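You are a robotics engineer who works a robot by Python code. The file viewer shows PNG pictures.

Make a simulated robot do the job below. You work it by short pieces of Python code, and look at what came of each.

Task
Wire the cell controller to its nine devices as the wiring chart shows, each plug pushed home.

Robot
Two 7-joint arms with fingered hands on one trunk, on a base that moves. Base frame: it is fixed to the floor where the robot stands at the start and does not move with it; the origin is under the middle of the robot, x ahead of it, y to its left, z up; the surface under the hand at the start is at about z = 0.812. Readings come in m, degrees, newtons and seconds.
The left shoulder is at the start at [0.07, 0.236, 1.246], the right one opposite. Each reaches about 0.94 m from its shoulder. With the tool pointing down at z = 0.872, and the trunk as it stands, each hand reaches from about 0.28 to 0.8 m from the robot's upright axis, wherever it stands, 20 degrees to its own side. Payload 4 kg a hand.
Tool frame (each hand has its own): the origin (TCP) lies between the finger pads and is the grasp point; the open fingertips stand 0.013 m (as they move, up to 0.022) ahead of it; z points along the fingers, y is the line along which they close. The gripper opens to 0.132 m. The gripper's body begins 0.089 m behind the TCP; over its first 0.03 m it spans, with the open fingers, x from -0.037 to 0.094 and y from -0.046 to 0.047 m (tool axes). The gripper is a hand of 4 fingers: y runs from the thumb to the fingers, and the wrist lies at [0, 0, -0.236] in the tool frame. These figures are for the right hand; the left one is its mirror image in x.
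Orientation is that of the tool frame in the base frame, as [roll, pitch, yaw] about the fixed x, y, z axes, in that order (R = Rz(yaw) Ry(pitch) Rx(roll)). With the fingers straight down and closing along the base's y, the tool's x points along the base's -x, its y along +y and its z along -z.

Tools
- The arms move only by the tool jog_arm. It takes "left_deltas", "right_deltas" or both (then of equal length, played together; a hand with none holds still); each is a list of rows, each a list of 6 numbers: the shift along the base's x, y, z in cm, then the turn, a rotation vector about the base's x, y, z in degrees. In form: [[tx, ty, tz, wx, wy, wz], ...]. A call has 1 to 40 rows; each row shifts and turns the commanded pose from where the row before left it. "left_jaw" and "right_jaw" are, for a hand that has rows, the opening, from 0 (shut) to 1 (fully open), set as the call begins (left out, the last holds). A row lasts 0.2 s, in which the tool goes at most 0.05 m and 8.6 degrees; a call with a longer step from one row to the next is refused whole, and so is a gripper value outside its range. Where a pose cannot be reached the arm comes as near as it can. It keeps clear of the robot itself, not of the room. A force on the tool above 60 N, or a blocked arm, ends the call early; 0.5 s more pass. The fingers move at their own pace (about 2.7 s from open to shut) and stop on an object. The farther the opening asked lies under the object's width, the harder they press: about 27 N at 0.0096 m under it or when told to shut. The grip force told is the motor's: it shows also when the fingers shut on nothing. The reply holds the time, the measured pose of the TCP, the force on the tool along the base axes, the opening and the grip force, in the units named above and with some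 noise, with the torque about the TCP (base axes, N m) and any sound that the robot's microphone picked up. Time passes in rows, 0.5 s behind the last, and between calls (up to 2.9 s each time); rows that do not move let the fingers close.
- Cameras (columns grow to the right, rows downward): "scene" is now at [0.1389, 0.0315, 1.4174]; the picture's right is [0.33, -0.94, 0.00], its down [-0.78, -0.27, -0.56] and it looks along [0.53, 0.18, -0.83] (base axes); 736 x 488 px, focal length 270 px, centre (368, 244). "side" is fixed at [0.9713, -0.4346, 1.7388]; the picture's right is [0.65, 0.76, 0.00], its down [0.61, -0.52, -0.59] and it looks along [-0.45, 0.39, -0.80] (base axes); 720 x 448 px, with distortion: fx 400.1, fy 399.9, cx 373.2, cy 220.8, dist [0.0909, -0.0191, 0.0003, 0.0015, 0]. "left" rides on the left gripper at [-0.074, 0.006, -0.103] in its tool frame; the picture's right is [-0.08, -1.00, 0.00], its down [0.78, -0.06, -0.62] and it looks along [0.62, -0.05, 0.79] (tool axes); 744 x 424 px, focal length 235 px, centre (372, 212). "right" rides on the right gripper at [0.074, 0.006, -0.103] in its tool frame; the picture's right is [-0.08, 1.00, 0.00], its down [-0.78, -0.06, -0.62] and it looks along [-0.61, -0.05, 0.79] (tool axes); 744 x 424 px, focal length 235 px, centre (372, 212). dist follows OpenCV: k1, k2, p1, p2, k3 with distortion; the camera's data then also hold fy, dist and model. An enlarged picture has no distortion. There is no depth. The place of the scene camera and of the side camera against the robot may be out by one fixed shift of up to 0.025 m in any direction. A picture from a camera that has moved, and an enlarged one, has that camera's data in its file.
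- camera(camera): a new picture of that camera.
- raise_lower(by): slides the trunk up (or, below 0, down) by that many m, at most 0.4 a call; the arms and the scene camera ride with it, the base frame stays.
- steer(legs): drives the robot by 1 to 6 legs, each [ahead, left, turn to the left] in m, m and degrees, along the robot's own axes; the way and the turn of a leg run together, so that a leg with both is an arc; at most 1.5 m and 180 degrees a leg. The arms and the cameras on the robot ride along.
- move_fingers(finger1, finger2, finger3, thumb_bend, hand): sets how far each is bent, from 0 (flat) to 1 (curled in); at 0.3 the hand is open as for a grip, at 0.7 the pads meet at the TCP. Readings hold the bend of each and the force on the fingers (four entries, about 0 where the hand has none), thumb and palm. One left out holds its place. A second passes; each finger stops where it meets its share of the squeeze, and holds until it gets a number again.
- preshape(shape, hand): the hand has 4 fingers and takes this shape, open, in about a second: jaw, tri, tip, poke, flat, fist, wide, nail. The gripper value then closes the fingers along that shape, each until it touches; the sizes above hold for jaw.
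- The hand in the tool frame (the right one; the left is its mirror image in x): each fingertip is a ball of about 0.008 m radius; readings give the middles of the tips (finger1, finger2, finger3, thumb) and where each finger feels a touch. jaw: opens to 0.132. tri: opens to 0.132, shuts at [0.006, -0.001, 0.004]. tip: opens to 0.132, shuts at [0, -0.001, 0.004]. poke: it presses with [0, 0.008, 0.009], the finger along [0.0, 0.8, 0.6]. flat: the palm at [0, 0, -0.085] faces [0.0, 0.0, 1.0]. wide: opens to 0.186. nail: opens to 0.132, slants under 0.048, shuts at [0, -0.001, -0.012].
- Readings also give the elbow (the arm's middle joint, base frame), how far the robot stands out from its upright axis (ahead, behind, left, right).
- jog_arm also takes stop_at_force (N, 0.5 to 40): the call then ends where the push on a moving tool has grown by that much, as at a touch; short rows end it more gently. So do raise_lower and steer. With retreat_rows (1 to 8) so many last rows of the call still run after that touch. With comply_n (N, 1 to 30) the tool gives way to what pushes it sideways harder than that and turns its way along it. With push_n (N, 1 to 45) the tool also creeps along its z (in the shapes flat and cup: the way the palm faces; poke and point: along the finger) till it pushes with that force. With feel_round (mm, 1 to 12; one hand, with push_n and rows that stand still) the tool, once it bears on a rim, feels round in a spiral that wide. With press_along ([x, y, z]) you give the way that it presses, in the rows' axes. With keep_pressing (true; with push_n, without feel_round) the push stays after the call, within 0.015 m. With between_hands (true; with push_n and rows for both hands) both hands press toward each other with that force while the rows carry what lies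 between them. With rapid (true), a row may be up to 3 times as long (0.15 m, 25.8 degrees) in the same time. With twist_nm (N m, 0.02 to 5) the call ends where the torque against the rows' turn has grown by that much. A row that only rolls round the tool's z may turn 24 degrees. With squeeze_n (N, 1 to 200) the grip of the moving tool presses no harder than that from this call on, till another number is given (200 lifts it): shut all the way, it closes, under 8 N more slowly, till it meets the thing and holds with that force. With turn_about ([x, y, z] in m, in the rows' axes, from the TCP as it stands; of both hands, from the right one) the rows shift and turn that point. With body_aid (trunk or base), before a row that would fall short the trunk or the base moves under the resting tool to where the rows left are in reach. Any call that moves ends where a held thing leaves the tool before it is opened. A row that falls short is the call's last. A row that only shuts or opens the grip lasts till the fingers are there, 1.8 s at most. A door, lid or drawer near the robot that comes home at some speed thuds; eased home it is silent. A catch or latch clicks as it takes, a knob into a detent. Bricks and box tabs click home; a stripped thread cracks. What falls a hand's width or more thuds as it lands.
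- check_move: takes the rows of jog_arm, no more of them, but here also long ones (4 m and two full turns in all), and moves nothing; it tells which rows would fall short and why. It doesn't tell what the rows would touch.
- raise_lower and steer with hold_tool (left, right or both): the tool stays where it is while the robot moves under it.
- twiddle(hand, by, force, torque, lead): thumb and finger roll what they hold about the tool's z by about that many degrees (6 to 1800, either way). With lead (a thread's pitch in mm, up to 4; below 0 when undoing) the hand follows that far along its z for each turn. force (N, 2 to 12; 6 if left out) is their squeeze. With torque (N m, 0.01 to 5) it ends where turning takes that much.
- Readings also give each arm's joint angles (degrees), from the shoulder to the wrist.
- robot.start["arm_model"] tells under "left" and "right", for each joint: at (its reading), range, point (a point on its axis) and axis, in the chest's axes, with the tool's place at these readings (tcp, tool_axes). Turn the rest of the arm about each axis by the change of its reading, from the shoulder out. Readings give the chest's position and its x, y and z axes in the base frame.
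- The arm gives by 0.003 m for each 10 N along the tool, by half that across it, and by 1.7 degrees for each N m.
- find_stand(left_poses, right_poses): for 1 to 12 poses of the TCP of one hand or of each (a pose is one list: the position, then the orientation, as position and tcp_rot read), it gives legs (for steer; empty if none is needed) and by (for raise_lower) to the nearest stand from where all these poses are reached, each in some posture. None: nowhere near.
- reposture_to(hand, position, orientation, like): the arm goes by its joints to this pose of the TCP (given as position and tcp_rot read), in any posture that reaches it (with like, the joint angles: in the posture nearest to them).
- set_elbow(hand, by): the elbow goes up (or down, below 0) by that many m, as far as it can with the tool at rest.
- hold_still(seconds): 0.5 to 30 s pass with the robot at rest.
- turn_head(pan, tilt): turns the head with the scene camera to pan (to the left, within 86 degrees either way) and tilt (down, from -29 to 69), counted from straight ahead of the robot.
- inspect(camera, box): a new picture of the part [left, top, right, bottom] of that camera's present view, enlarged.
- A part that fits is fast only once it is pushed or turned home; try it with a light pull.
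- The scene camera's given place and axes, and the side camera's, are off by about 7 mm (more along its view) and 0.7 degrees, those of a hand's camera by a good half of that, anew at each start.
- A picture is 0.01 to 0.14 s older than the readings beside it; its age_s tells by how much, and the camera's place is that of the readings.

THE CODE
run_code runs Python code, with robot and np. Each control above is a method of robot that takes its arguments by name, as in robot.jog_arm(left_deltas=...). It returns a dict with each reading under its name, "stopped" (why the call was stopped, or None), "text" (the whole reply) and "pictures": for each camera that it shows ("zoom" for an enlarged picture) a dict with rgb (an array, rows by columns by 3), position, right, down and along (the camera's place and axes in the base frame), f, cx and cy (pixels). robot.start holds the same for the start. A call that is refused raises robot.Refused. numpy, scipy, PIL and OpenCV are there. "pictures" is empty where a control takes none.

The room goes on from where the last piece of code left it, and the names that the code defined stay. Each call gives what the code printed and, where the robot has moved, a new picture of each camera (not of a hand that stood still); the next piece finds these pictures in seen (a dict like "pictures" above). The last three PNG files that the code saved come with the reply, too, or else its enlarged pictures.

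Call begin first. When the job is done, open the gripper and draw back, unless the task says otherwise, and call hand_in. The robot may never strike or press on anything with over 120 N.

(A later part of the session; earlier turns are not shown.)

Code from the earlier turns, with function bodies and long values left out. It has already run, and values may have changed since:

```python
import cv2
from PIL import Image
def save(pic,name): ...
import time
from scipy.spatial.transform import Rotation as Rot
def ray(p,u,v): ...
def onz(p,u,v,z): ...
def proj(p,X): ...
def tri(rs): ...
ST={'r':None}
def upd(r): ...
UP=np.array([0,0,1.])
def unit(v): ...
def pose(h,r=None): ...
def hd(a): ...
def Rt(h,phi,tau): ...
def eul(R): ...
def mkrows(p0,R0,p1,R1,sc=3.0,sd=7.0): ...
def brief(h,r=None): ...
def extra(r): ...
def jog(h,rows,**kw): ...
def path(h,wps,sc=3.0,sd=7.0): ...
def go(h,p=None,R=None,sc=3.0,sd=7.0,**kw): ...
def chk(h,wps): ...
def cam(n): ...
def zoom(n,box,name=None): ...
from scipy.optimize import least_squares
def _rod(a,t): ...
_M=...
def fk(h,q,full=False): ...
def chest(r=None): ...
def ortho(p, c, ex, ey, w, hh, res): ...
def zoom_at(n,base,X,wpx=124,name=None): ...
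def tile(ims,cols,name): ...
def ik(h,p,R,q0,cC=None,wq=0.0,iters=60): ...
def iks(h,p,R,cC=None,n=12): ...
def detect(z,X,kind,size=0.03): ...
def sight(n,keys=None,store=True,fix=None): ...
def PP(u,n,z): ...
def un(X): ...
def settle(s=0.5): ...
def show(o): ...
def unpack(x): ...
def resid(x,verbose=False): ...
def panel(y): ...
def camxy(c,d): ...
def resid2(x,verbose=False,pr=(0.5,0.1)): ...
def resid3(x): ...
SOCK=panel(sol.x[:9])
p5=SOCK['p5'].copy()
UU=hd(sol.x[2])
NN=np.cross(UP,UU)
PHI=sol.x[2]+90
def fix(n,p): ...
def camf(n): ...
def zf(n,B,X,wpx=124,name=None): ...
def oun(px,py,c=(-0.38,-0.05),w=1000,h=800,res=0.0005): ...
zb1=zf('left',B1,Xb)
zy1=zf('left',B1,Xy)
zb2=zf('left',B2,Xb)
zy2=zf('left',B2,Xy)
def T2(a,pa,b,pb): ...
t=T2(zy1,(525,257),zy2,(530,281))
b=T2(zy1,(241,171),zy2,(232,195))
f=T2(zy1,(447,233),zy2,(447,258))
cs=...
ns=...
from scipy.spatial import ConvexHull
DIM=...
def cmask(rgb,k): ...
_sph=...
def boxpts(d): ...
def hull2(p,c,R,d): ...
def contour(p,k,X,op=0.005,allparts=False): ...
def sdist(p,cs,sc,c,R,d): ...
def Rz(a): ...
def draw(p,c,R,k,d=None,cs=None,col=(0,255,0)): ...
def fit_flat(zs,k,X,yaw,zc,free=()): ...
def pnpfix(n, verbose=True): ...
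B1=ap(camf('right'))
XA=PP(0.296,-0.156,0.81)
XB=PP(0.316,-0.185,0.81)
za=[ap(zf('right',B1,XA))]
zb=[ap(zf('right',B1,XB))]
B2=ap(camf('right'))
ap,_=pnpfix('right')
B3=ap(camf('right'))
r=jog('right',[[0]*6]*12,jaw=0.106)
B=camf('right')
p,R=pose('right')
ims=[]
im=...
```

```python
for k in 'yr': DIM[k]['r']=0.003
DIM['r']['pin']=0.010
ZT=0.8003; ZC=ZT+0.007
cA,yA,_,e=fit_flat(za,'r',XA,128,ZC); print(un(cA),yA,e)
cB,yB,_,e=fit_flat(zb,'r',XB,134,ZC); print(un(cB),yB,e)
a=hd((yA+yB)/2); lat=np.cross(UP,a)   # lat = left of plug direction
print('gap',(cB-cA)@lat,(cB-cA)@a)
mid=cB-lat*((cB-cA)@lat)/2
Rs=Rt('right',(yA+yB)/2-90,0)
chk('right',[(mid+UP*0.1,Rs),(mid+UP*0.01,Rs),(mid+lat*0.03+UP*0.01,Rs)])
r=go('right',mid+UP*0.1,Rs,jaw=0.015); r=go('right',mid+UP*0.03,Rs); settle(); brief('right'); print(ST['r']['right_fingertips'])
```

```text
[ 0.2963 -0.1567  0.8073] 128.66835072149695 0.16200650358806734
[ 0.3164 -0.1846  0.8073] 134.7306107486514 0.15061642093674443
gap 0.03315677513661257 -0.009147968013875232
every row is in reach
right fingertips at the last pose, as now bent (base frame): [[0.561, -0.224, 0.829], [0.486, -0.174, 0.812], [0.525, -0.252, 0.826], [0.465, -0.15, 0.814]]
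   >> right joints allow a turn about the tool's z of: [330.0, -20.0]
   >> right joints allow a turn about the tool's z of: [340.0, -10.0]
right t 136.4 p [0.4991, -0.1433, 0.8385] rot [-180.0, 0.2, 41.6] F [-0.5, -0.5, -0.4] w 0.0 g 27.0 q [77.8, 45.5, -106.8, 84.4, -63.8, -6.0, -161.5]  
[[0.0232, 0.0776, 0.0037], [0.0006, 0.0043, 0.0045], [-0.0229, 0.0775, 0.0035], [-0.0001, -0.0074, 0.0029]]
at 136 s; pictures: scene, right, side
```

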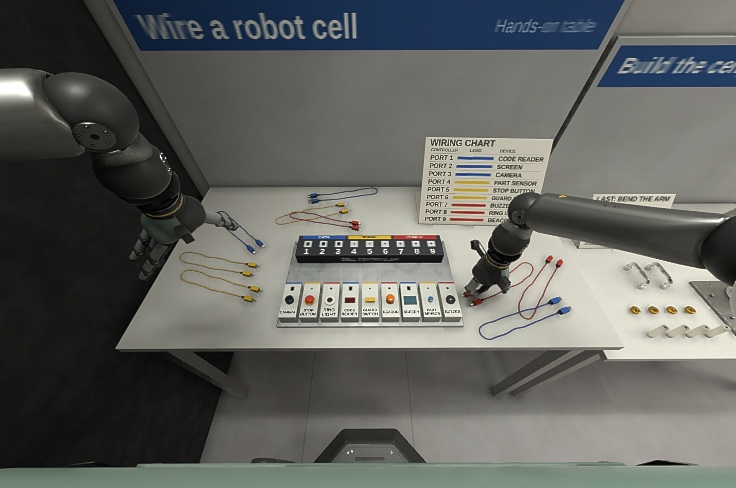

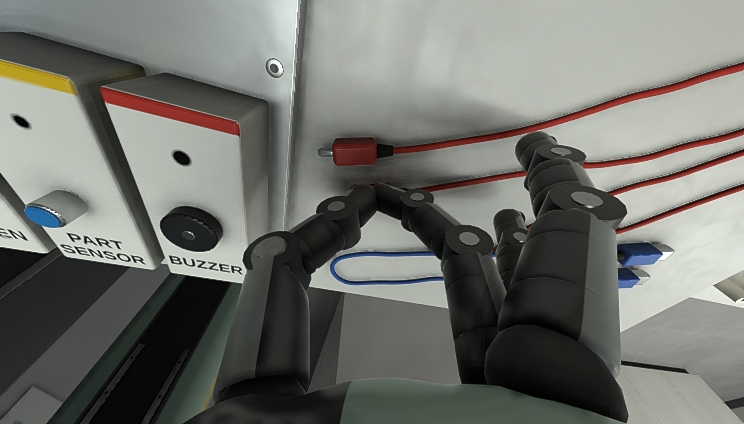

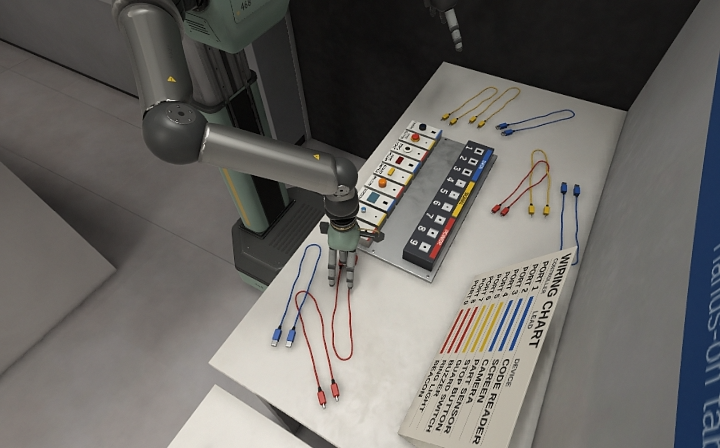

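```python
r=go('right',mid+UP*0.1,Rs)
def fing(h):
    r=ST['r']; print(r[h+'_shape'],'w',r[h+'_gripper_width'],'g',r[h+'_grip_force'],r[h+'_fingertips'],r[h+'_bend'],r[h+'_finger forces'])
fing('right')
r=upd(robot.move_fingers(finger1=0,finger3=0,hand='right')); extra(r); settle(); fing('right')
r=upd(robot.preshape(shape='tip',hand='right')); fing('right')
for j in [0.3,0.1,0.06,0.03]:
    r=jog('right',[[0]*6]*12,jaw=j); fing('right')
for sq in [5,12,20,200]:
    r=jog('right',[[0]*6]*8,jaw=0.08)
    r=jog('right',[[0]*6]*12,jaw=0.0,squeeze_n=sq); fing('right')
```

```text
>> right joints allow a turn about the tool's z of: [330.0, -20.0]
tip w 0.0 g 27.2 [[0.0232, 0.0776, 0.0037], [0.0006, 0.0043, 0.0045], [-0.0229, 0.0775, 0.0035], [-0.0001, -0.0074, 0.0029]] [0.27, 0.72, 0.26, 0.71] [0.1, 0.0, 0.1, 0.0, 0.1, 0.0]
   >> left_mean force: [-0.3, 0.13, -0.13] | right_mean force: [-0.19, -0.15, 0.23]
fingers w 0.099 g 0.0 [[0.0226, 0.1043, -0.0126], [0.0006, 0.0043, 0.0045], [-0.0226, 0.1033, -0.0134], [-0.0001, -0.0074, 0.0029]] [0.0, 0.72, 0.0, 0.71] [0.0, 0.1, 0.0, 0.0, 0.0, 0.0]
tip w 0.132 g 0.0 [[0.0231, 0.1034, -0.0112], [0.0, 0.0715, 0.0073], [-0.0225, 0.102, -0.0134], [0.0004, -0.0712, 0.0049]] [0.01, 0.32, 0.01, 0.31] [0.0, 0.0, 0.0, 0.0, 0.0, 0.0]
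   >> left_mean force: [0.01, -0.05, 0.01] | right_mean force: [-0.01, -0.11, -0.13] | right joints allow a turn about the tool's z of: [330.0, -20.0]
tip w 0.0401 g 0.0 [[0.0231, 0.1034, -0.0112], [0.0001, 0.0268, 0.0047], [-0.0235, 0.1002, -0.0095], [0.0004, -0.0305, 0.0034]] [0.01, 0.58, 0.02, 0.58] [0.0, 0.1, 0.1, 0.0, 0.0, 0.0]
   >> left_mean force: [0.03, 0.0, -0.03] | right_mean force: [0.04, -0.11, 0.03] | right joints allow a turn about the tool's z of: [330.0, -20.0]
tip w 0.0142 g 0.1 [[0.0234, 0.1025, -0.0118], [-0.0007, 0.0153, 0.0048], [-0.0228, 0.0988, -0.0095], [0.0008, -0.0162, 0.0034]] [0.01, 0.66, 0.04, 0.66] [0.1, 0.0, 0.0, 0.0, 0.0, 0.0]
   >> left_mean force: [-0.13, -0.01, 0.05] | right_mean force: [-0.15, -0.06, -0.05] | right joints allow a turn about the tool's z of: [330.0, -20.0]
tip w 0.0081 g 0.1 [[0.0227, 0.1028, -0.0129], [-0.0004, 0.0115, 0.0052], [-0.0243, 0.1007, -0.0115], [-0.0002, -0.0136, 0.0037]] [0.01, 0.68, 0.02, 0.68] [0.0, 0.1, 0.1, 0.1, 0.0, 0.0]
   >> left_mean force: [0.04, 0.01, 0.02] | right_mean force: [0.27, -0.15, 0.07] | right joints allow a turn about the tool's z of: [330.0, -20.0]
tip w 0.0044 g 0.1 [[0.0227, 0.1004, -0.0088], [-0.0004, 0.01, 0.0049], [-0.023, 0.0996, -0.0101], [-0.0005, -0.0111, 0.0034]] [0.03, 0.69, 0.02, 0.69] [0.0, 0.0, 0.1, 0.0, 0.1, 0.0]
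   >> left_mean force: [-0.07, -0.11, -0.09] | right_mean force: [0.07, -0.18, 0.05] | right joints allow a turn about the tool's z of: [330.0, -20.0]
   >> left_mean force: [-0.13, 0.13, 0.07] | right_mean force: [0.01, 0.18, 0.03] | right joints allow a turn about the tool's z of: [330.0, -20.0]
tip w 0.0 g 4.9 [[0.0234, 0.0817, 0.0012], [0.0004, 0.0055, 0.0052], [-0.0231, 0.0819, 0.0014], [-0.0005, -0.0076, 0.0042]] [0.22, 0.71, 0.22, 0.7] [0.0, 0.0, 0.0, 0.0, 0.1, 0.1]
   >> left_mean force: [-0.04, 0.03, 0.21] | right_mean force: [0.06, -0.02, -0.05] | right joints allow a turn about the tool's z of: [330.0, -20.0]
   >> left_mean force: [0.09, 0.11, 0.01] | right_mean force: [0.14, 0.06, -0.09] | right joints allow a turn about the tool's z of: [330.0, -20.0]
tip w 0.0001 g 11.8 [[0.0232, 0.087, -0.0001], [-0.0001, 0.0049, 0.0057], [-0.0228, 0.0781, 0.0036], [0.0005, -0.0061, 0.0033]] [0.17, 0.71, 0.26, 0.7] [0.0, 0.0, 0.0, 0.0, 0.1, 0.0]
   >> left_mean force: [-0.32, 0.01, 0.0] | right_mean force: [-0.14, 0.06, 0.05] | right joints allow a turn about the tool's z of: [330.0, -20.0]
   >> left_mean force: [0.03, -0.04, -0.1] | right_mean force: [0.0, -0.15, -0.06] | right joints allow a turn about the tool's z of: [330.0, -20.0]
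tip w 0.0 g 19.8 [[0.0218, 0.0776, 0.0037], [-0.0003, 0.0042, 0.0049], [-0.0232, 0.0773, 0.0034], [0.0007, -0.0078, 0.003]] [0.27, 0.71, 0.27, 0.7] [0.0, 0.1, 0.1, 0.0, 0.0, 0.0]
   >> left_mean force: [0.22, 0.05, 0.07] | right_mean force: [0.01, -0.03, 0.06] | right joints allow a turn about the tool's z of: [330.0, -20.0]
   >> left_mean force: [0.05, -0.03, 0.28] | right_mean force: [0.01, -0.09, -0.18] | right joints allow a turn about the tool's z of: [330.0, -20.0]
tip w 0.0001 g 27.0 [[0.0232, 0.0798, 0.0033], [0.0002, 0.0057, 0.0042], [-0.0234, 0.0834, 0.002], [-0.0002, -0.006, 0.0035]] [0.24, 0.71, 0.18, 0.7] [0.0, 0.1, 0.0, 0.0, 0.0, 0.0]
at 175 s; pictures: scene, right, side
```

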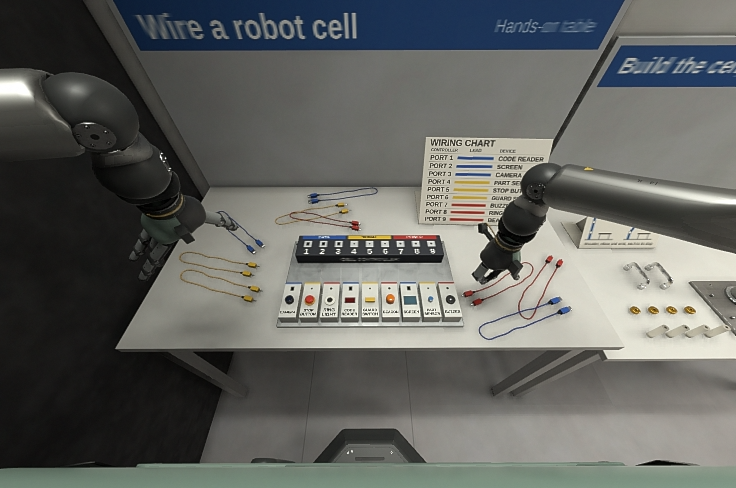

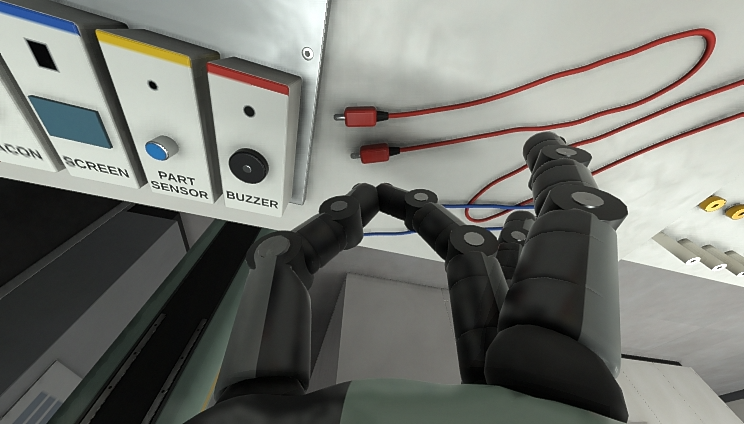

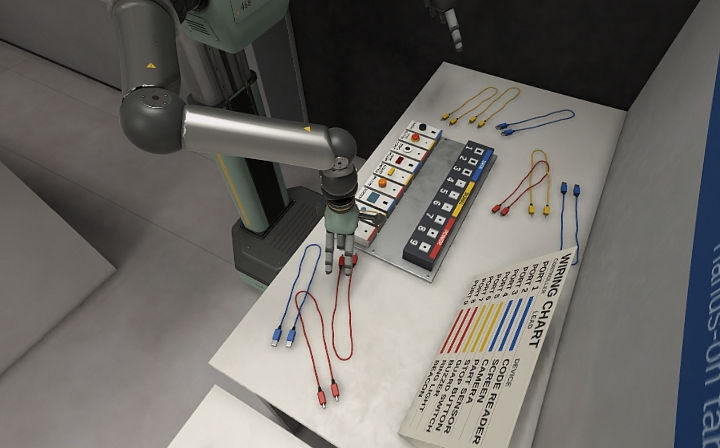

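```python
r=jog('right',[[0]*6]*8,jaw=0.08); r=jog('right',[[0]*6]*6,jaw=0.035); fing('right')
r=go('right',mid+UP*0.025,Rs); settle(); r=go('right',mid+UP*0.025,Rs); brief('right')
r=jog('right',[[0,0,-0.15,0,0,0]]*18,stop_at_force=3); brief('right'); fing('right')
settle(); brief('right'); print(un(pose('right')[0]), un(mid))
z=zoom('right',[290,130,470,240],'a.png')
```

```text
>> left_mean force: [0.08, 0.01, 0.09] | right_mean force: [-0.15, -0.14, 0.14] | right joints allow a turn about the tool's z of: [330.0, -20.0]
   >> left_mean force: [0.16, -0.07, 0.09] | right_mean force: [0.09, 0.0, -0.03] | right joints allow a turn about the tool's z of: [330.0, -20.0]
tip w 0.0037 g 0.1 [[0.0231, 0.103, -0.0129], [0.0006, 0.01, 0.0048], [-0.0227, 0.1017, -0.0127], [0.0005, -0.0122, 0.0034]] [0.01, 0.69, 0.02, 0.69] [0.0, 0.0, 0.1, 0.0, 0.0, 0.0]
   >> right joints allow a turn about the tool's z of: [340.0, -10.0]
   >> right joints allow a turn about the tool's z of: [340.0, -10.0]
right t 181.7 p [0.497, -0.1431, 0.8328] rot [180.0, -0.1, 41.6] F [0.3, -0.6, -0.5] w 0.0037 g 0.0 q [76.7, 45.7, -106.2, 84.2, -63.2, -6.9, -162.0]  
   >> right joints allow a turn about the tool's z of: [350.0, -10.0] | stopped in row 13 (right hand): the force on the tool changed by as much as was asked; the commanded pose now lies on the row's line, as far along as the tool got
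right t 184.9 p [0.4967, -0.1433, 0.816] rot [180.0, 0.0, 41.6] F [-0.7, 0.2, 0.0] w 0.0033 g 0.0 q [75.0, 44.6, -106.6, 82.2, -61.4, -7.1, -162.9] STOP: stopped in row 13 (right hand): the force on the tool changed by as much as was asked; the commanded pose now lies on the row's line, as far along as the tool got
tip w 0.0033 g 0.0 [[0.0231, 0.103, -0.0129], [0.0006, 0.01, 0.0048], [-0.0227, 0.1017, -0.0127], [0.0005, -0.0122, 0.0034]] [0.01, 0.69, 0.02, 0.69] [0.0, 0.0, 0.1, 0.0, 0.0, 0.0]
right t 185.4 p [0.4968, -0.1434, 0.816] rot [180.0, 0.0, 41.6] F [0.1, 0.0, -0.2] w 0.0033 g 0.0 q [75.0, 44.6, -106.6, 82.2, -61.3, -7.1, -162.9]  
[ 0.311  -0.1701  0.816 ] [ 0.3107 -0.169   0.8073]
at 185 s; pictures: scene, right, side, a.png
```

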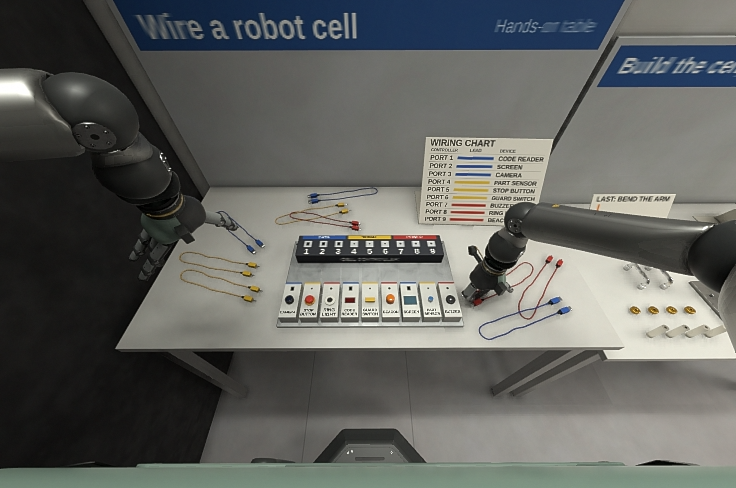

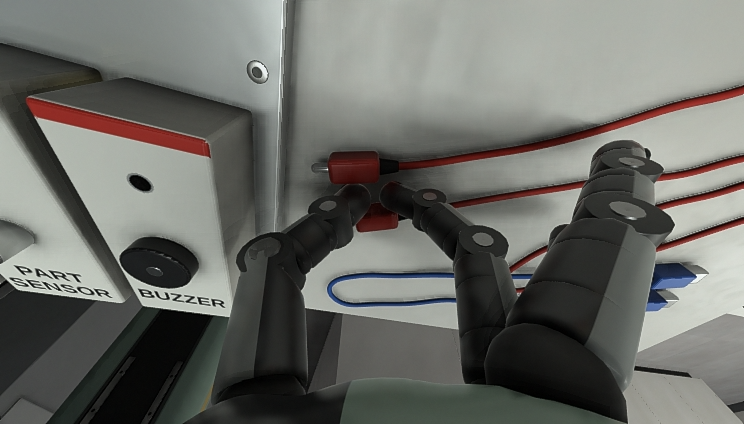

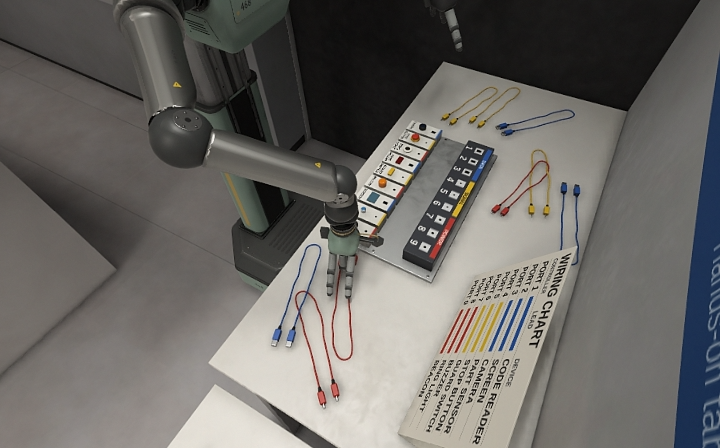

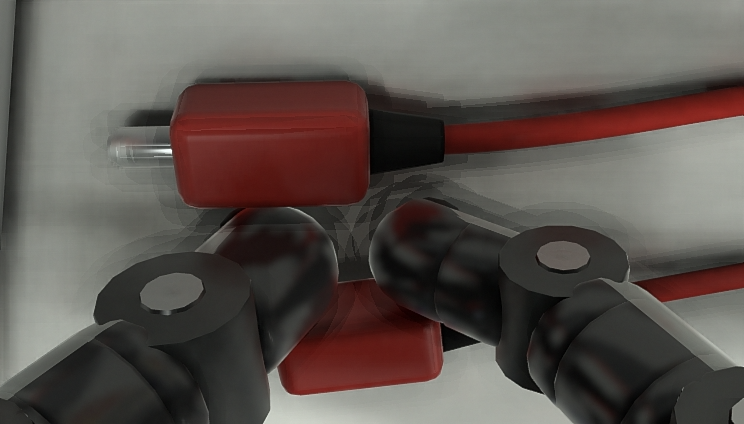

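```python
def extra(r):
    out=[l for l in r['text'].split('\n') if l.split(':')[0] not in robot.start and 'mean force' not in l and 'joints allow' not in l and l.strip()]
    if out: print('   >>',' | '.join(out))
def brief(h,r=None):
    r=r or ST['r']; p,R=pose(h,r)
    print(h,'t',r['t'],'unz',un(p),'rot',r[h+'_tcp_rot'],'F',r[h+'_ft_force'],'w',r[h+'_gripper_width'],'g',r[h+'_grip_force'],'q',np.round(r[h+'_joint angles']).astype(int).tolist())
def rel(h,d,sc=3.0,**kw):
    d=np.asarray(d,float)*100; n=max(1,int(np.ceil(np.linalg.norm(d)/sc))); return jog(h,[list(d/n)+[0,0,0]]*n,**kw)
r=rel('right',lat*0.029,sc=0.3,stop_at_force=8); brief('right')
r=rel('right',-lat*0.003); r=rel('right',UP*0.08,sc=1.5)
r=go('right',PP(0.30,-0.15,0.93),Rt('right',PHI-10,35),jaw=0.6); settle(); brief('right')
def look(h,items,name='a.png',pnp=True):
    # items: (kind, approx X, approx yaw)
    ap=pnpfix(h)[0] if pnp else (lambda p:p); B=ap(camf(h)); out=[];ims=[]
    for k,X,yaw in items:
        z=ap(zf(h,B,X)); cs,sc,ce=contour(z,k,X); X=onz(z,*ce,ZC); z=ap(zf(h,B,X))
        best=None
        for dy in (-25,0,25):
            f=fit_flat([z],k,X,yaw+dy,ZC)
            if best is None or f[3]<best[3]: best=f
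        c,y,d,e=best; out.append((c,y)); print(k,un(c),'yaw',round(y,1),'panel',round((y-PHI+90)%360,1),'err',round(e,2)); ims.append(draw(z,c,Rz(y),k))
    tile(ims,2,name); return out
(cA,yA),(cB,yB)=look('right',[('r',cA,yA),('r',cB+lat*0.027,yB)])
```

```text
right t 187.8 unz [ 0.3201 -0.1972  0.8152] rot [180.0, -0.1, 41.6] F [0.4, 0.0, 0.1] w 0.0041 g 0.0 q [74, 49, -107, 88, -61, -9, -162]
right t 193.0 unz [ 0.3012 -0.1491  0.931 ] rot [179.9, -35.3, 11.6] F [-0.6, -0.5, -0.1] w 0.0789 g 0.0 q [75, 62, -101, 118, -49, -48, -129]
pnp right 7 shift(u,n,z) mm [ 0.42  1.31 -0.48] rot [ 0.07 -0.13 -0.04]
r [ 0.2963 -0.1566  0.8073] yaw 128.4 panel 197.0 err 0.12
r [ 0.3292 -0.2121  0.8073] yaw 144.3 panel 213.0 err 0.06
at 193 s; pictures: scene, right, side, a.png
```

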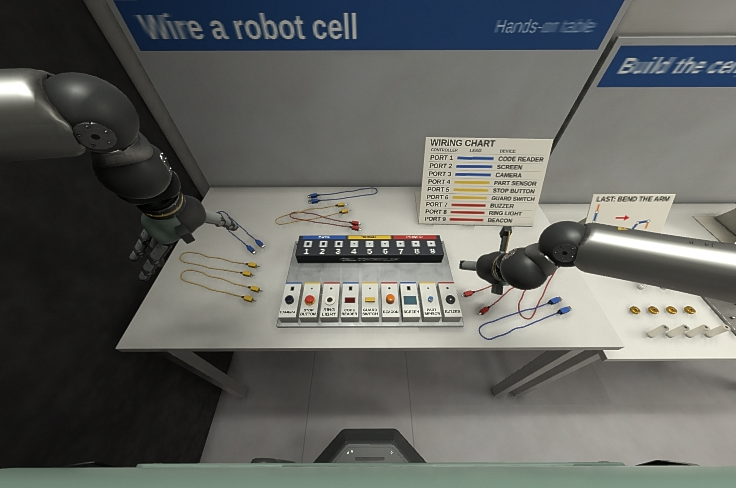

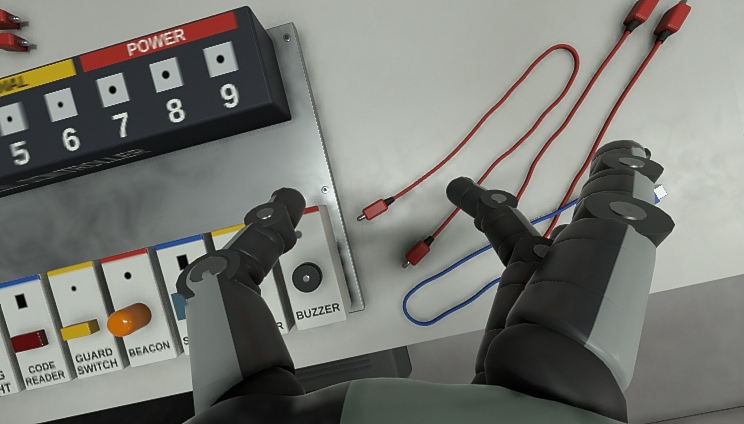

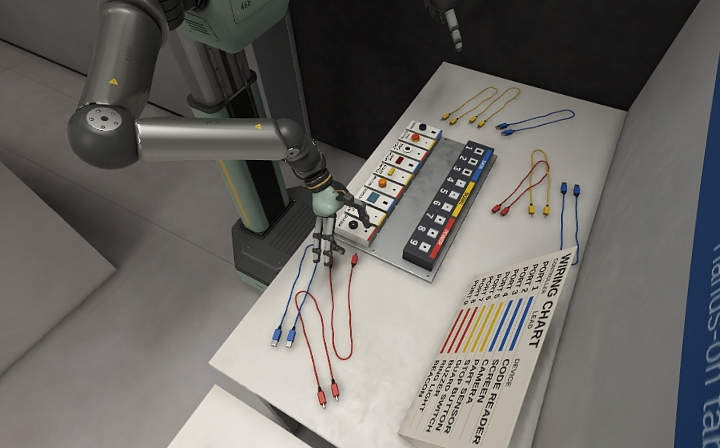

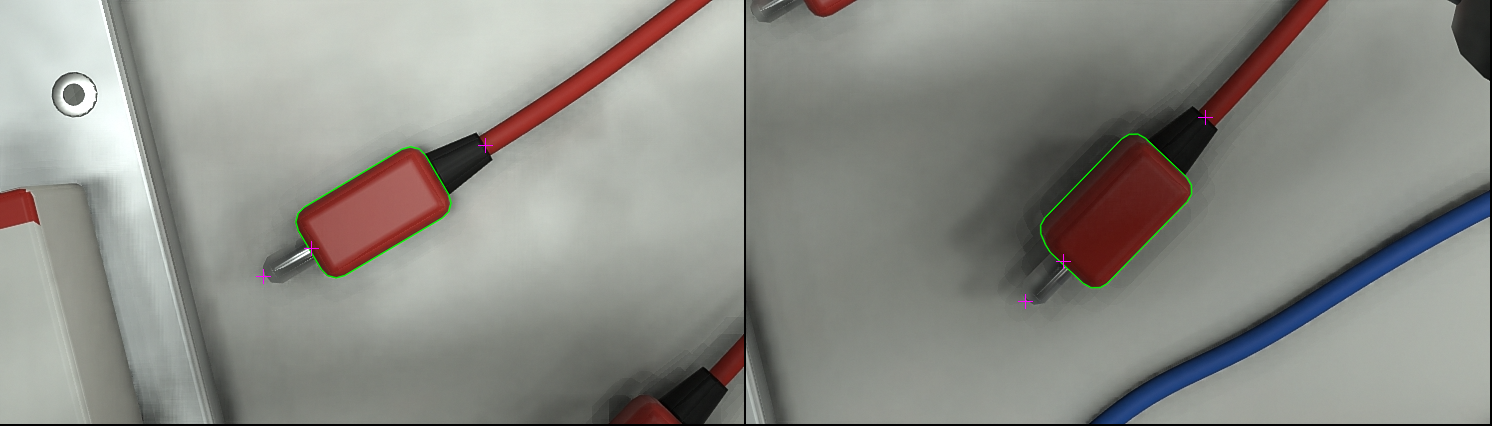

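```python
PINCH=np.array([0,-0.001,0.004])
def caps(a,b,ra,rb,n=4): return [(np.array(a)+(np.array(b)-np.array(a))*s,ra+(rb-ra)*s) for s in np.linspace(0,1,n)]
def handmodel(h,w=0.014):
    e=(w-0.014)/2; S_=[]; sg=1 if h=='right' else -1
    def add(nm,l): S_.extend([(nm,c,r) for c,r in l])
    add('ftip',caps([0,0.015+e,0.005],[0,0.031+e*.8,-0.012],0.008,0.0095)); add('fing',caps([0,0.031+e*.8,-0.012],[0,0.044+e*.4,-0.041],0.0105,0.011)); add('fing',caps([0,0.044+e*.4,-0.041],[0,0.028,-0.09],0.011,0.011))
    add('ttip',caps([0,-0.017-e,0.003],[0,-0.027-e*.8,-0.016],0.0098,0.0115)); add('thumb',caps([0,-0.027-e*.8,-0.016],[0,-0.047-e*.4,-0.043],0.012,0.0125)); add('thumb',caps([0,-0.047-e*.4,-0.043],[0,-0.025,-0.09],0.0125,0.013))
    for x in(0.023,-0.023):
        add('outer',caps([x,0.102,-0.011],[x,0.087,-0.030],0.008,0.0105)); add('outer',caps([x,0.087,-0.030],[x,0.063,-0.053],0.0105,0.011)); add('outer',caps([x,0.063,-0.053],[x,0.028,-0.09],0.011,0.011))
    for x in(-0.028,0,0.028):
        for y in(-0.034,0,0.034): add('palm',caps([x,y,-0.10],[x,y,-0.135],0.013,0.013,2))
    add('wrist',caps([0,0,-0.15],[0,0,-0.29],0.045,0.05,5))
    add('cam',[(np.array([sg*0.080,0.006,-0.111]),0.018),(np.array([sg*0.055,0.006,-0.125]),0.012)])
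    return [s[0] for s in S_],np.array([s[1] for s in S_]),np.array([s[2] for s in S_])
BOX={'table':([-0.67,-0.31,0.7],[0.67,0.36,ZT]),'plate':([-0.262,-0.262,0.8],[0.262,0.056,0.809]),'ctrl':([-0.236,-0.044,0.8],[0.236,0.036,0.8575]),
     'chart':([0.18,0.13,0.8],[0.61,0.3,0.93]),'chart2':([0.18,0.17,0.8],[0.61,0.3,1.12]),'wallL':([-0.9,-2,0],[-0.69,1,2.5]),'wallB':([-1,0.36,0],[2,0.6,2.5])}
FH={1:0.016,2:0.018,3:0.008,4:0.004,5:0.010,6:0.028,7:0.004,8:0.016,9:0.010}
for i in range(1,10):
    u=0.056*(i-5); BOX['dev%d'%i]=([u-0.025,-0.252,0.8],[u+0.025,-0.138,0.8485]); BOX['feat%d'%i]=([u-0.017,-0.218,0.8],[u+0.017,-0.184,0.8485+FH[i]])
PLUGGED={}
def clear(h,p,R,w=0.014,skip=(),top=5,extra_boxes={},pr=True):
    nm,C,r=handmodel(h,w); X=p+C@R.T; d=X-p5; Y=np.stack([d@UU,d@NN,X[:,2]],1); out=[]
    bx=dict(BOX); bx.update(extra_boxes)
    for k in PLUGGED:
        s=un(SOCK[k]); bx['plug_'+k]=(s-[0.008,0.008,0],s+[0.008,0.008,0.027]); bx['tail_'+k]=(s-[0.004,0.004,0],s+[0.004,0.004,0.055])
    for k,(lo,hi) in bx.items():
        if any(k.endswith(s) for s in skip): continue
        q=np.maximum(np.array(lo)-Y,Y-np.array(hi)); dd=np.linalg.norm(np.maximum(q,0),axis=1)+np.minimum(q.max(1),0)-r
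        for part in set(nm):
            out.append((min(x for x,n_ in zip(dd,nm) if n_==part),k,part))
    out.sort()
    if pr: print('clear:',', '.join('%s/%s %.1f'%(k,n_,x*1000) for x,k,n_ in out[:top]))
    return out
def pickpose(h,c,yaw,al=45,roll=3,back=0.002,hz=0.0102):
    a=hd(yaw); R=Rt(h,yaw+180,-al); s=np.sign(np.cross(a,R[:,1])[2])
    R=Rot.from_rotvec(a*s*np.radians(roll)).as_matrix()@R
    P=c-a*back; P=np.array([P[0],P[1],ZT+hz]); return P-R@PINCH,R
def inspose(h,k,ang,al=45,back=0.002,gap=0):
    R=Rt(h,PHI-90+ang,90-al); P=SOCK[k]+UP*(0.013+back+gap)-hd(PHI-90+ang)*0.003; return P-R@PINCH,R
pp,Rp=pickpose('right',cB,yB); clear('right',pp,Rp,0.024,top=8)
pi_,Ri=inspose('right','d9',50); clear('right',pi_,Ri,0.024,top=8)
Rm=Rt('right',yB+180,0)
chk('right',[(pp+UP*0.12,Rm),(pp+UP*0.1,Rp),(pp,Rp),(pp+UP*0.12,Rp),(pp+UP*0.13,Rm),(pi_+UP*0.06,Ri),(pi_,Ri)])
for P_,R_ in[(pp,Rp),(pi_,Ri)]:
    for o in iks('right',P_,R_): print(o[0].round(0),round(o[1]),un(o[2]))
print(chest()[0])
```

```text
clear: table/ttip 0.0, table/outer 1.9, table/ftip 2.6, table/thumb 10.8, table/fing 12.9, table/cam 17.3, plate/ttip 48.2, table/palm 49.1
clear: feat9/ftip -0.1, feat9/fing 5.8, dev9/ttip 5.9, dev9/ftip 6.3, dev8/ttip 10.4, dev9/fing 15.8, dev9/outer 16.6, dev8/thumb 17.1
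every row is in reach
right fingertips at the last pose, as now bent (base frame): [[0.441, -0.157, 0.892], [0.455, -0.103, 0.862], [0.411, -0.146, 0.858], [0.485, -0.012, 0.863]]
[  73.   28. -143.   36.  -41.   77.  -95.] 4 [ 0.3865 -0.3365  1.2289]
[  50.   13.   16.   13.   59. -114.   66.] 1 [ 0.3236 -0.3516  1.1528]
[  58.   29. -147.   14.   59.   91.   -8.] 0 [ 0.3884 -0.3797  1.1542]
[  29.   35.  -63.  105.  -29.  -96. -144.] 19 [ 0.414  -0.4696  1.0902]
[ 46.  34. -99. 102.  57. -98. 159.] 13 [ 0.4073 -0.4135  1.1302]
[ -0. -13. -21.  99.  76. -38.  67.] 8 [ 0.1456 -0.6025  1.0095]
[-0.1064 -0.0456  1.345 ]
at 193 s; pictures: scene, side
```

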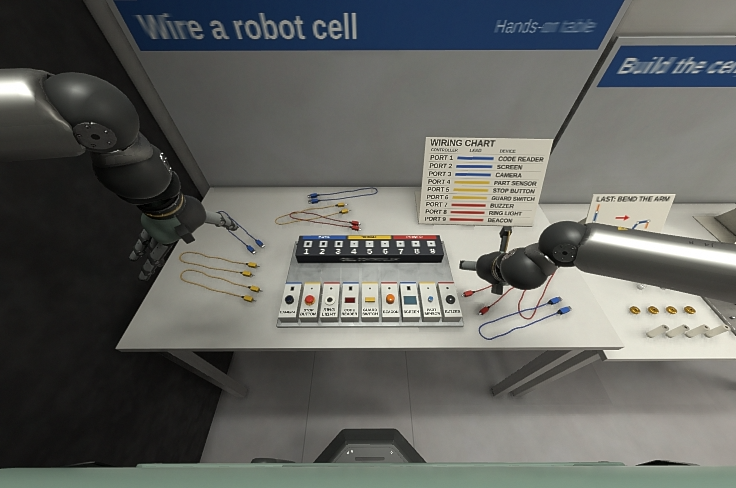

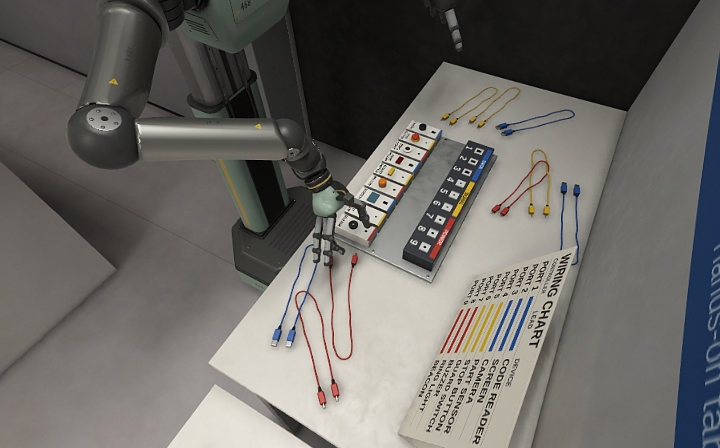

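```python
V=[]
for u in [0.14,-0.06]:
    r=go('right',PP(u,-0.17,0.99),Rt('right',PHI-5,38),jaw=1.0); settle()
    ap,_=pnpfix('right'); B=ap(camf('right')); V.append(B); print(un(B['position']))
    im,xs,ys=ortho(B,PP(0,-0.19,0.8485),UU,-NN,0.56,0.16,0.0004); V.append(im)
tile([V[1],V[3]],1,'a.png')
```

```text
pnp right 13 shift(u,n,z) mm [0.2  0.13 0.2 ] rot [-0.03  0.07 -0.01]
[ 0.1427 -0.1762  1.1168]
pnp right 11 shift(u,n,z) mm [-1.04  0.07 -0.87] rot [ 0.06  0.04 -0.01]
[-0.0574 -0.1736  1.1169]
at 198 s; pictures: scene, right, side, a.png
```

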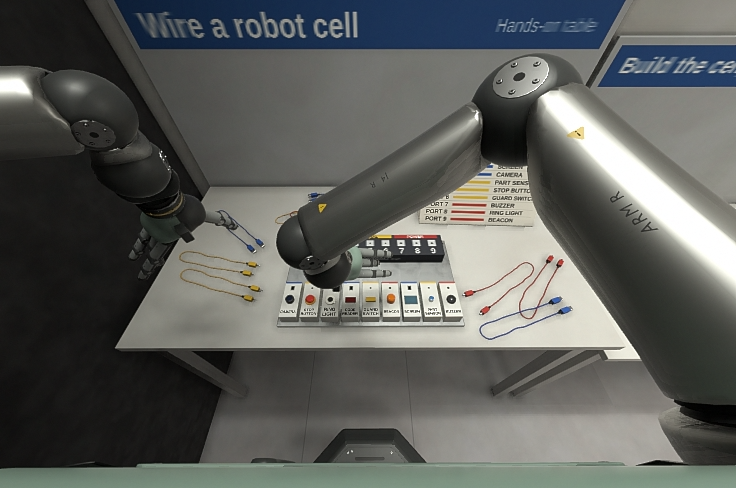

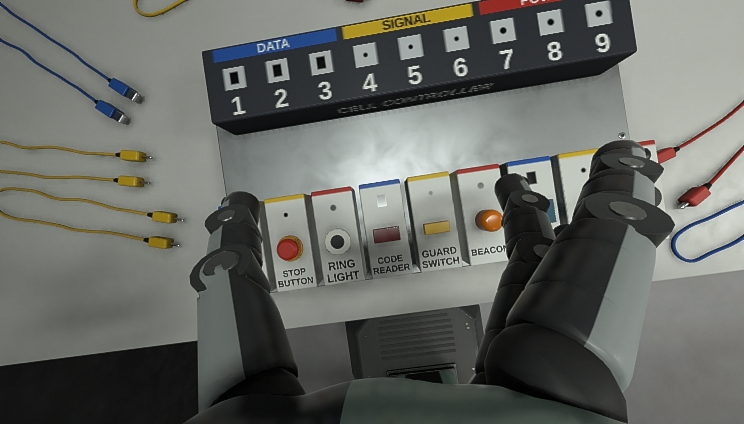

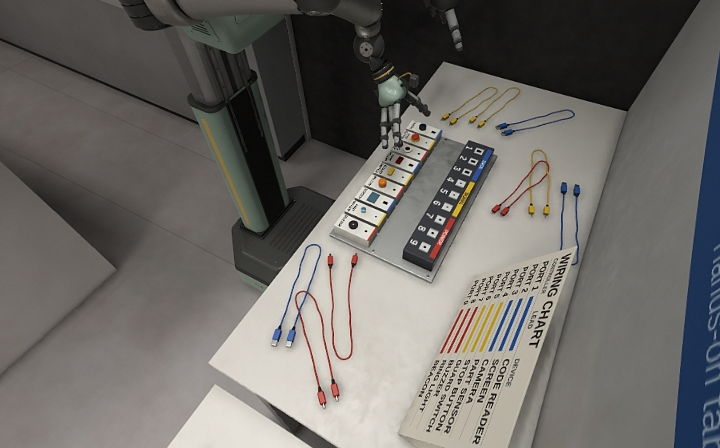

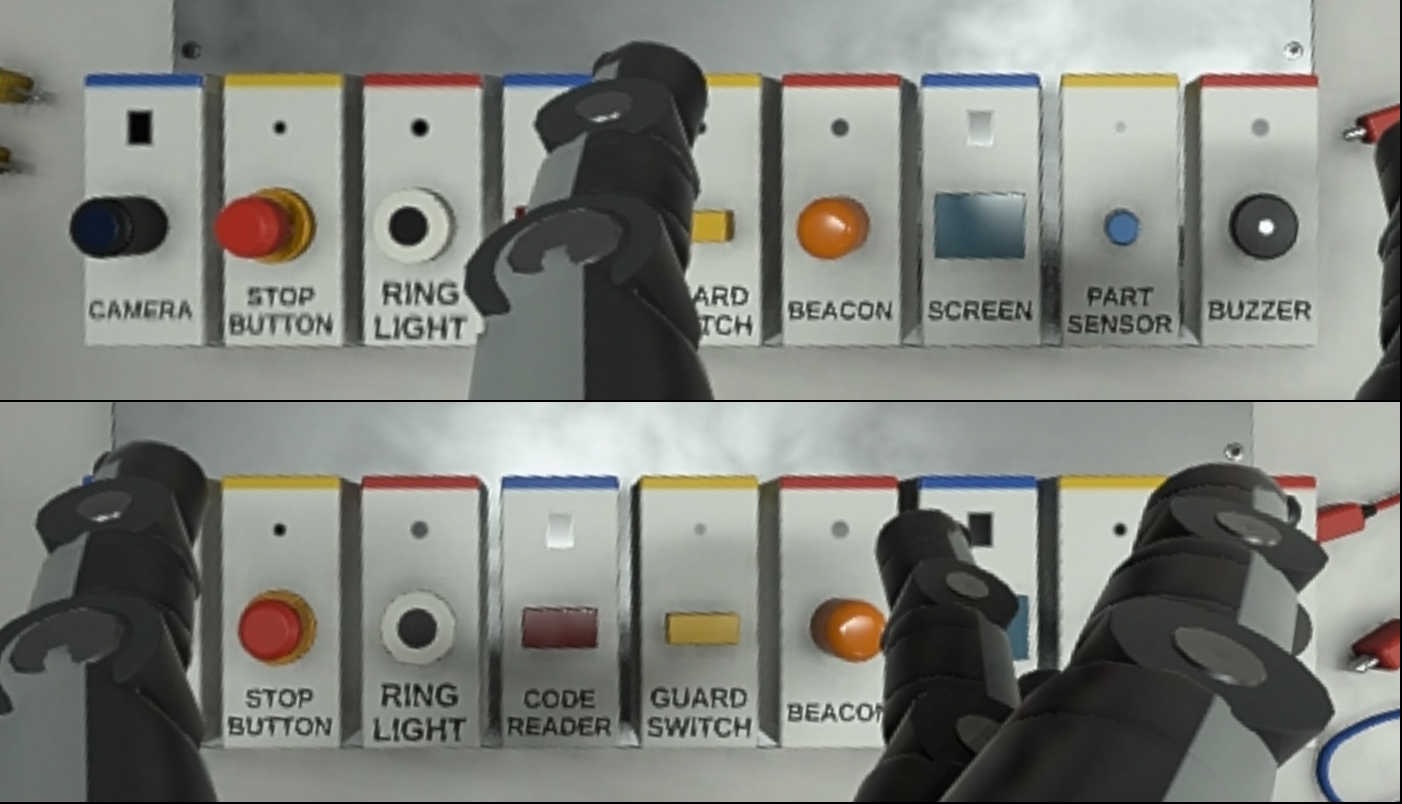

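```python
FEAT={1:(0.011,0.011,0.0125),2:(0.012,0.012,0.0135),3:(0.015,0.015,0.0055),4:(0.015,0.008,0.003),5:(0.015,0.007,0.007),6:(0.012,0.012,0.022),7:(0.018,0.013,0.003),8:(0.007,0.007,0.012),9:(0.014,0.014,0.007)}
for i in range(1,10):
    u=0.056*(i-5); a_,b_,h_=FEAT[i]; BOX['dev%d'%i]=([u-0.0235,-0.248,0.8],[u+0.0235,-0.1395,0.8485]); BOX['feat%d'%i]=([u-a_,-0.2005-b_,0.8],[u+a_,-0.2005+b_,0.8485+h_])
def standC(s): return PP(s[0],s[1],s[3]),Rz(PHI+s[2])
def curstand():
    c,C=chest(); x=un(c); return np.array([x[0],x[1],np.degrees(np.arctan2(C[1,0],C[0,0]))-PHI,c[2]])
def rvec(M):
    v=np.array([M[2,1]-M[1,2],M[0,2]-M[2,0],M[1,0]-M[0,1]])/2; s=np.linalg.norm(v); c=(np.trace(M)-1)/2
    return v*(np.arctan2(s,c)/s) if s>1e-9 else v
SLO=np.array([-0.25,-0.85,-45,1.17]); SHI=np.array([0.45,-0.48,45,1.45])
def interp(wps,step=35):
    out=[wps[0]]
    for (p0,R0),(p1,R1) in zip(wps[:-1],wps[1:]):
        w=Rot.from_matrix(R1@R0.T).as_rotvec(); n=max(1,int(np.ceil(np.degrees(np.linalg.norm(w))/step)))
        for i in range(1,n+1): out.append((p0+(p1-p0)*i/n,Rot.from_rotvec(w*i/n).as_matrix()@R0))
    return out
def plan(h,wps,starts=None,fixed=False,s0=None,wmove=1.0,nrand=4,verbose=True,lo=None,hi=None):
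    W=interp(wps); K=len(W); rg=_M[h]['rg']; s0=curstand() if s0 is None else np.array(s0,float); res=[]
    lo=SLO if lo is None else lo; hi=SHI if hi is None else hi
    if fixed: lo=s0-1e-4; hi=s0+1e-4
    sc=np.array([0.1,0.1,15,0.1])
    def terms(s,q,p,R):
        c,C=standC(s); pp,RR,P,A=fk(h,q,True)
        e=np.r_[(c+C@pp-p)*300,rvec(C@RR@R.T)*100]
        mg=np.minimum(q-rg[:,0],rg[:,1]-q); mg[3]=min(q[3]-15,rg[3,1]-q[3]); el=un(c+C@P[3]); wr=P[4]
        return np.r_[e,(np.maximum(0,35-mg)/20)**2,max(0,-0.58-el[0])*60,max(0,1.0-el[2])*40,max(0,0.30-np.hypot(*P[3][:2]))*30,max(0,0.33-np.hypot(*wr[:2]))*30]
    def f(x):
        s=x[:4]*sc; Q=x[4:].reshape(K,7)*30
        return np.r_[np.concatenate([terms(s,Q[i],*W[i]) for i in range(K)]),(np.diff(Q,axis=0)/70).ravel(),(s-s0)/sc*0.25*wmove]
    nt=17
    sp=np.zeros((K*nt+(K-1)*7+4,4+7*K),int)
    for i in range(K): sp[i*nt:(i+1)*nt,:4]=1; sp[i*nt:(i+1)*nt,4+7*i:11+7*i]=1
    for i in range(K-1):
        for j in range(7): sp[K*nt+i*7+j,4+7*i+j]=1; sp[K*nt+i*7+j,11+7*i+j]=1
    sp[-4:,:4]=np.eye(4)
    from scipy.optimize._numdiff import approx_derivative,group_columns
    grp=group_columns(sp); jac=lambda x:approx_derivative(f,x,method='2-point',sparsity=(sp,grp)).toarray()
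    st=list(starts) if starts is not None else [ST['r'][h+'_joint angles']]+[[80,30,-100,80,-50,10,q7] for q7 in(-120,0,120)]+[[25,20,-20,90,0,-60,q7] for q7 in(-120,0,120)]
    sI=np.clip(s0,lo+1e-5,hi-1e-5); seen_=[]
    for q in st:
        Q=[];cC=standC(sI)
        for p,R in W: q=ik(h,p,R,q,cC,wq=0.2,iters=25)[0]; Q.append(q)
        Q=np.clip(np.array(Q),rg[:,0]+0.1,rg[:,1]-0.1)
        if any(np.abs(Q-o).max()<15 for o in seen_): continue
        seen_.append(Q)
        s=least_squares(f,np.r_[sI/sc,Q.ravel()/30],jac=jac,bounds=(np.r_[lo/sc,np.tile(rg[:,0],K)/30],np.r_[hi/sc,np.tile(rg[:,1],K)/30]),max_nfev=60)
        Q=s.x[4:].reshape(K,7)*30; res.append((s.cost,s.x[:4]*sc,Q,np.minimum(Q-rg[:,0],rg[:,1]-Q).min()))
    res.sort(key=lambda r:r[0])
    if verbose:
        for c,s,Q,m in res[:3]: print(h,'cost %.1f'%c,'stand',s.round(2),'margin %.0f'%m,'q0',Q[0].round().astype(int).tolist(),'qN',Q[-1].round().astype(int).tolist())
    return res
for ang in range(-40,280,20):
    pi_,Ri=inspose('right','d9',ang); print(ang,end=' '); clear('right',pi_,Ri,0.024,top=3)
t0=time.time(); pi_,Ri=inspose('right','d9',50)
res=plan('right',[(pp,Rp),(pp+UP*0.1,Rp),(pi_+UP*0.06,Ri),(pi_,Ri)]); print(time.time()-t0, curstand())
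```

```text
-40 clear: dev7/outer 1.3, feat7/outer 2.9, feat9/ftip 5.0
-20 clear: dev8/outer 1.3, feat9/ftip 1.7, dev9/ttip 5.9
0 clear: feat9/ftip 0.5, dev9/ttip 5.9, dev9/ftip 6.3
20 clear: feat9/ftip 0.7, dev9/ttip 5.9, dev9/ftip 6.3
40 clear: feat9/ftip 2.7, dev9/ttip 5.9, dev9/ftip 6.3
60 clear: feat9/ftip 5.8, dev9/ttip 5.9, dev9/ftip 6.3
80 clear: dev9/ttip 5.9, dev9/ftip 6.3, dev8/ttip 9.5
100 clear: dev9/ttip 5.9, dev9/ftip 6.3, feat9/ttip 9.9
120 clear: feat9/ttip 4.4, dev9/ttip 5.9, dev9/ftip 6.3
140 clear: feat9/ttip 1.3, dev9/ttip 5.9, dev9/ftip 6.3
160 clear: feat9/ttip -0.1, dev9/ttip 5.9, dev9/ftip 6.3
180 clear: feat9/ttip -0.1, dev9/ttip 5.9, dev9/ftip 6.3
200 clear: feat9/ttip 1.3, ctrl/outer 2.1, dev9/ttip 5.9
220 clear: feat9/ttip 4.9, dev9/ttip 5.9, dev9/ftip 6.3
240 clear: dev9/ttip 5.9, dev9/ftip 6.3, feat9/ttip 11.2
260 clear: dev9/ttip 5.9, dev9/ftip 6.3, dev8/ftip 10.9
right cost 6.0 stand [ 0.33 -0.84 45.    1.45] margin 6 q0 [45, 48, -114, 32, -3, 65, -52] qN [66, 12, -127, 43, -73, -25, -47]
right cost 9.0 stand [ 0.39 -0.84 42.94  1.45] margin 1 q0 [35, 13, 68, 30, 1, -93, 134] qN [36, 1, -46, 32, 56, -74, 155]
right cost 65.1 stand [-0.23 -0.48 41.56  1.27] margin 0 q0 [-31, 65, -88, 22, -84, 113, 172] qN [-11, 88, -97, 136, -73, -109, -11]
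9.474794149398804 [-0.0039 -0.6966 -0.0467  1.3422]
at 198 s; pictures: none, as the robot has not moved
```

```python
print(res[0][2].round()); 
pp,Rp=pickpose('right',cB,yB,back=0.004)
for P_,R_ in [(pp,Rp)]:
    r_=plan('right',[(P_,R_)])
for ang in [0,60,100,240]:
    pi_,Ri=inspose('right','d9',ang,back=0.004); print(ang)
    r_=plan('right',[(pi_,Ri)])
```

```text
[[  45.   48. -114.   32.   -3.   65.  -52.]
 [  63.   65. -115.   62.  -24.   54.  -63.]
 [  77.   63. -117.   80.  -44.   13.  -63.]
 [  82.   45. -122.   82.  -61.  -13.  -49.]
 [  77.   15. -133.   60.  -78.  -20.  -38.]
 [  66.   12. -127.   43.  -73.  -25.  -47.]]
right cost 0.0 stand [ 0.05 -0.64  7.62  1.36] margin 29 q0 [67, 50, -118, 61, -55, 50, -102] qN [67, 50, -118, 61, -55, 50, -102]
right cost 0.8 stand [ 0.27 -0.76 19.43  1.45] margin 18 q0 [33, 0, 52, 36, -9, -97, 140] qN [33, 0, 52, 36, -9, -97, 140]
right cost 1.8 stand [ 0.45 -0.69 24.25  1.45] margin 16 q0 [28, -4, 42, 34, -68, -79, -154] qN [28, -4, 42, 34, -68, -79, -154]
0
right cost 0.1 stand [-0.13 -0.73 -0.64  1.45] margin 26 q0 [42, 14, -51, 43, -49, -89, -103] qN [42, 14, -51, 43, -49, -89, -103]
right cost 0.1 stand [-0.13 -0.74 -1.45  1.45] margin 26 q0 [42, 13, -52, 43, -39, -89, -112] qN [42, 13, -52, 43, -39, -89, -112]
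right cost 0.3 stand [-0.24 -0.78 -2.17  1.37] margin 26 q0 [41, 14, -47, 43, 58, -86, 146] qN [41, 14, -47, 43, 58, -86, 146]
60
right cost 0.0 stand [-0.01 -0.71 -0.67  1.35] margin 32 q0 [41, 40, -74, 105, -50, -83, -123] qN [41, 40, -74, 105, -50, -83, -123]
right cost 0.0 stand [-0.02 -0.72 -1.8   1.35] margin 32 q0 [30, 36, -77, 103, 52, -82, 140] qN [30, 36, -77, 103, 52, -82, 140]
right cost 0.0 stand [-0.02 -0.72 -1.8   1.35] margin 32 q0 [30, 36, -77, 103, 52, -82, 140] qN [30, 36, -77, 103, 52, -82, 140]
100
right cost 0.0 stand [-0.01 -0.71 -0.87  1.35] margin 32 q0 [-12, 11, 0, 112, -23, -52, 110] qN [-12, 11, 0, 112, -23, -52, 110]
right cost 0.0 stand [-0.01 -0.71 -0.88  1.35] margin 32 q0 [-12, 15, -3, 112, -22, -51, 114] qN [-12, 15, -3, 112, -22, -51, 114]
right cost 0.0 stand [ 0.   -0.7  -0.86  1.36] margin 32 q0 [-2, 42, -30, 112, -10, -47, 139] qN [-2, 42, -30, 112, -10, -47, 139]
240
right cost 0.1 stand [ 0.08 -0.58 14.41  1.39] margin 27 q0 [74, 43, -120, 76, -57, 41, 76] qN [74, 43, -120, 76, -57, 41, 76]
right cost 1.7 stand [ 0.43 -0.71 40.26  1.45] margin 15 q0 [40, -2, 47, 34, -8, -100, -40] qN [40, -2, 47, 34, -8, -100, -40]
right cost 1.7 stand [ 0.43 -0.71 40.26  1.45] margin 15 q0 [40, -2, 47, 34, -8, -100, -40] qN [40, -2, 47, 34, -8, -100, -40]
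at 198 s; pictures: none, as the robot has not moved
```

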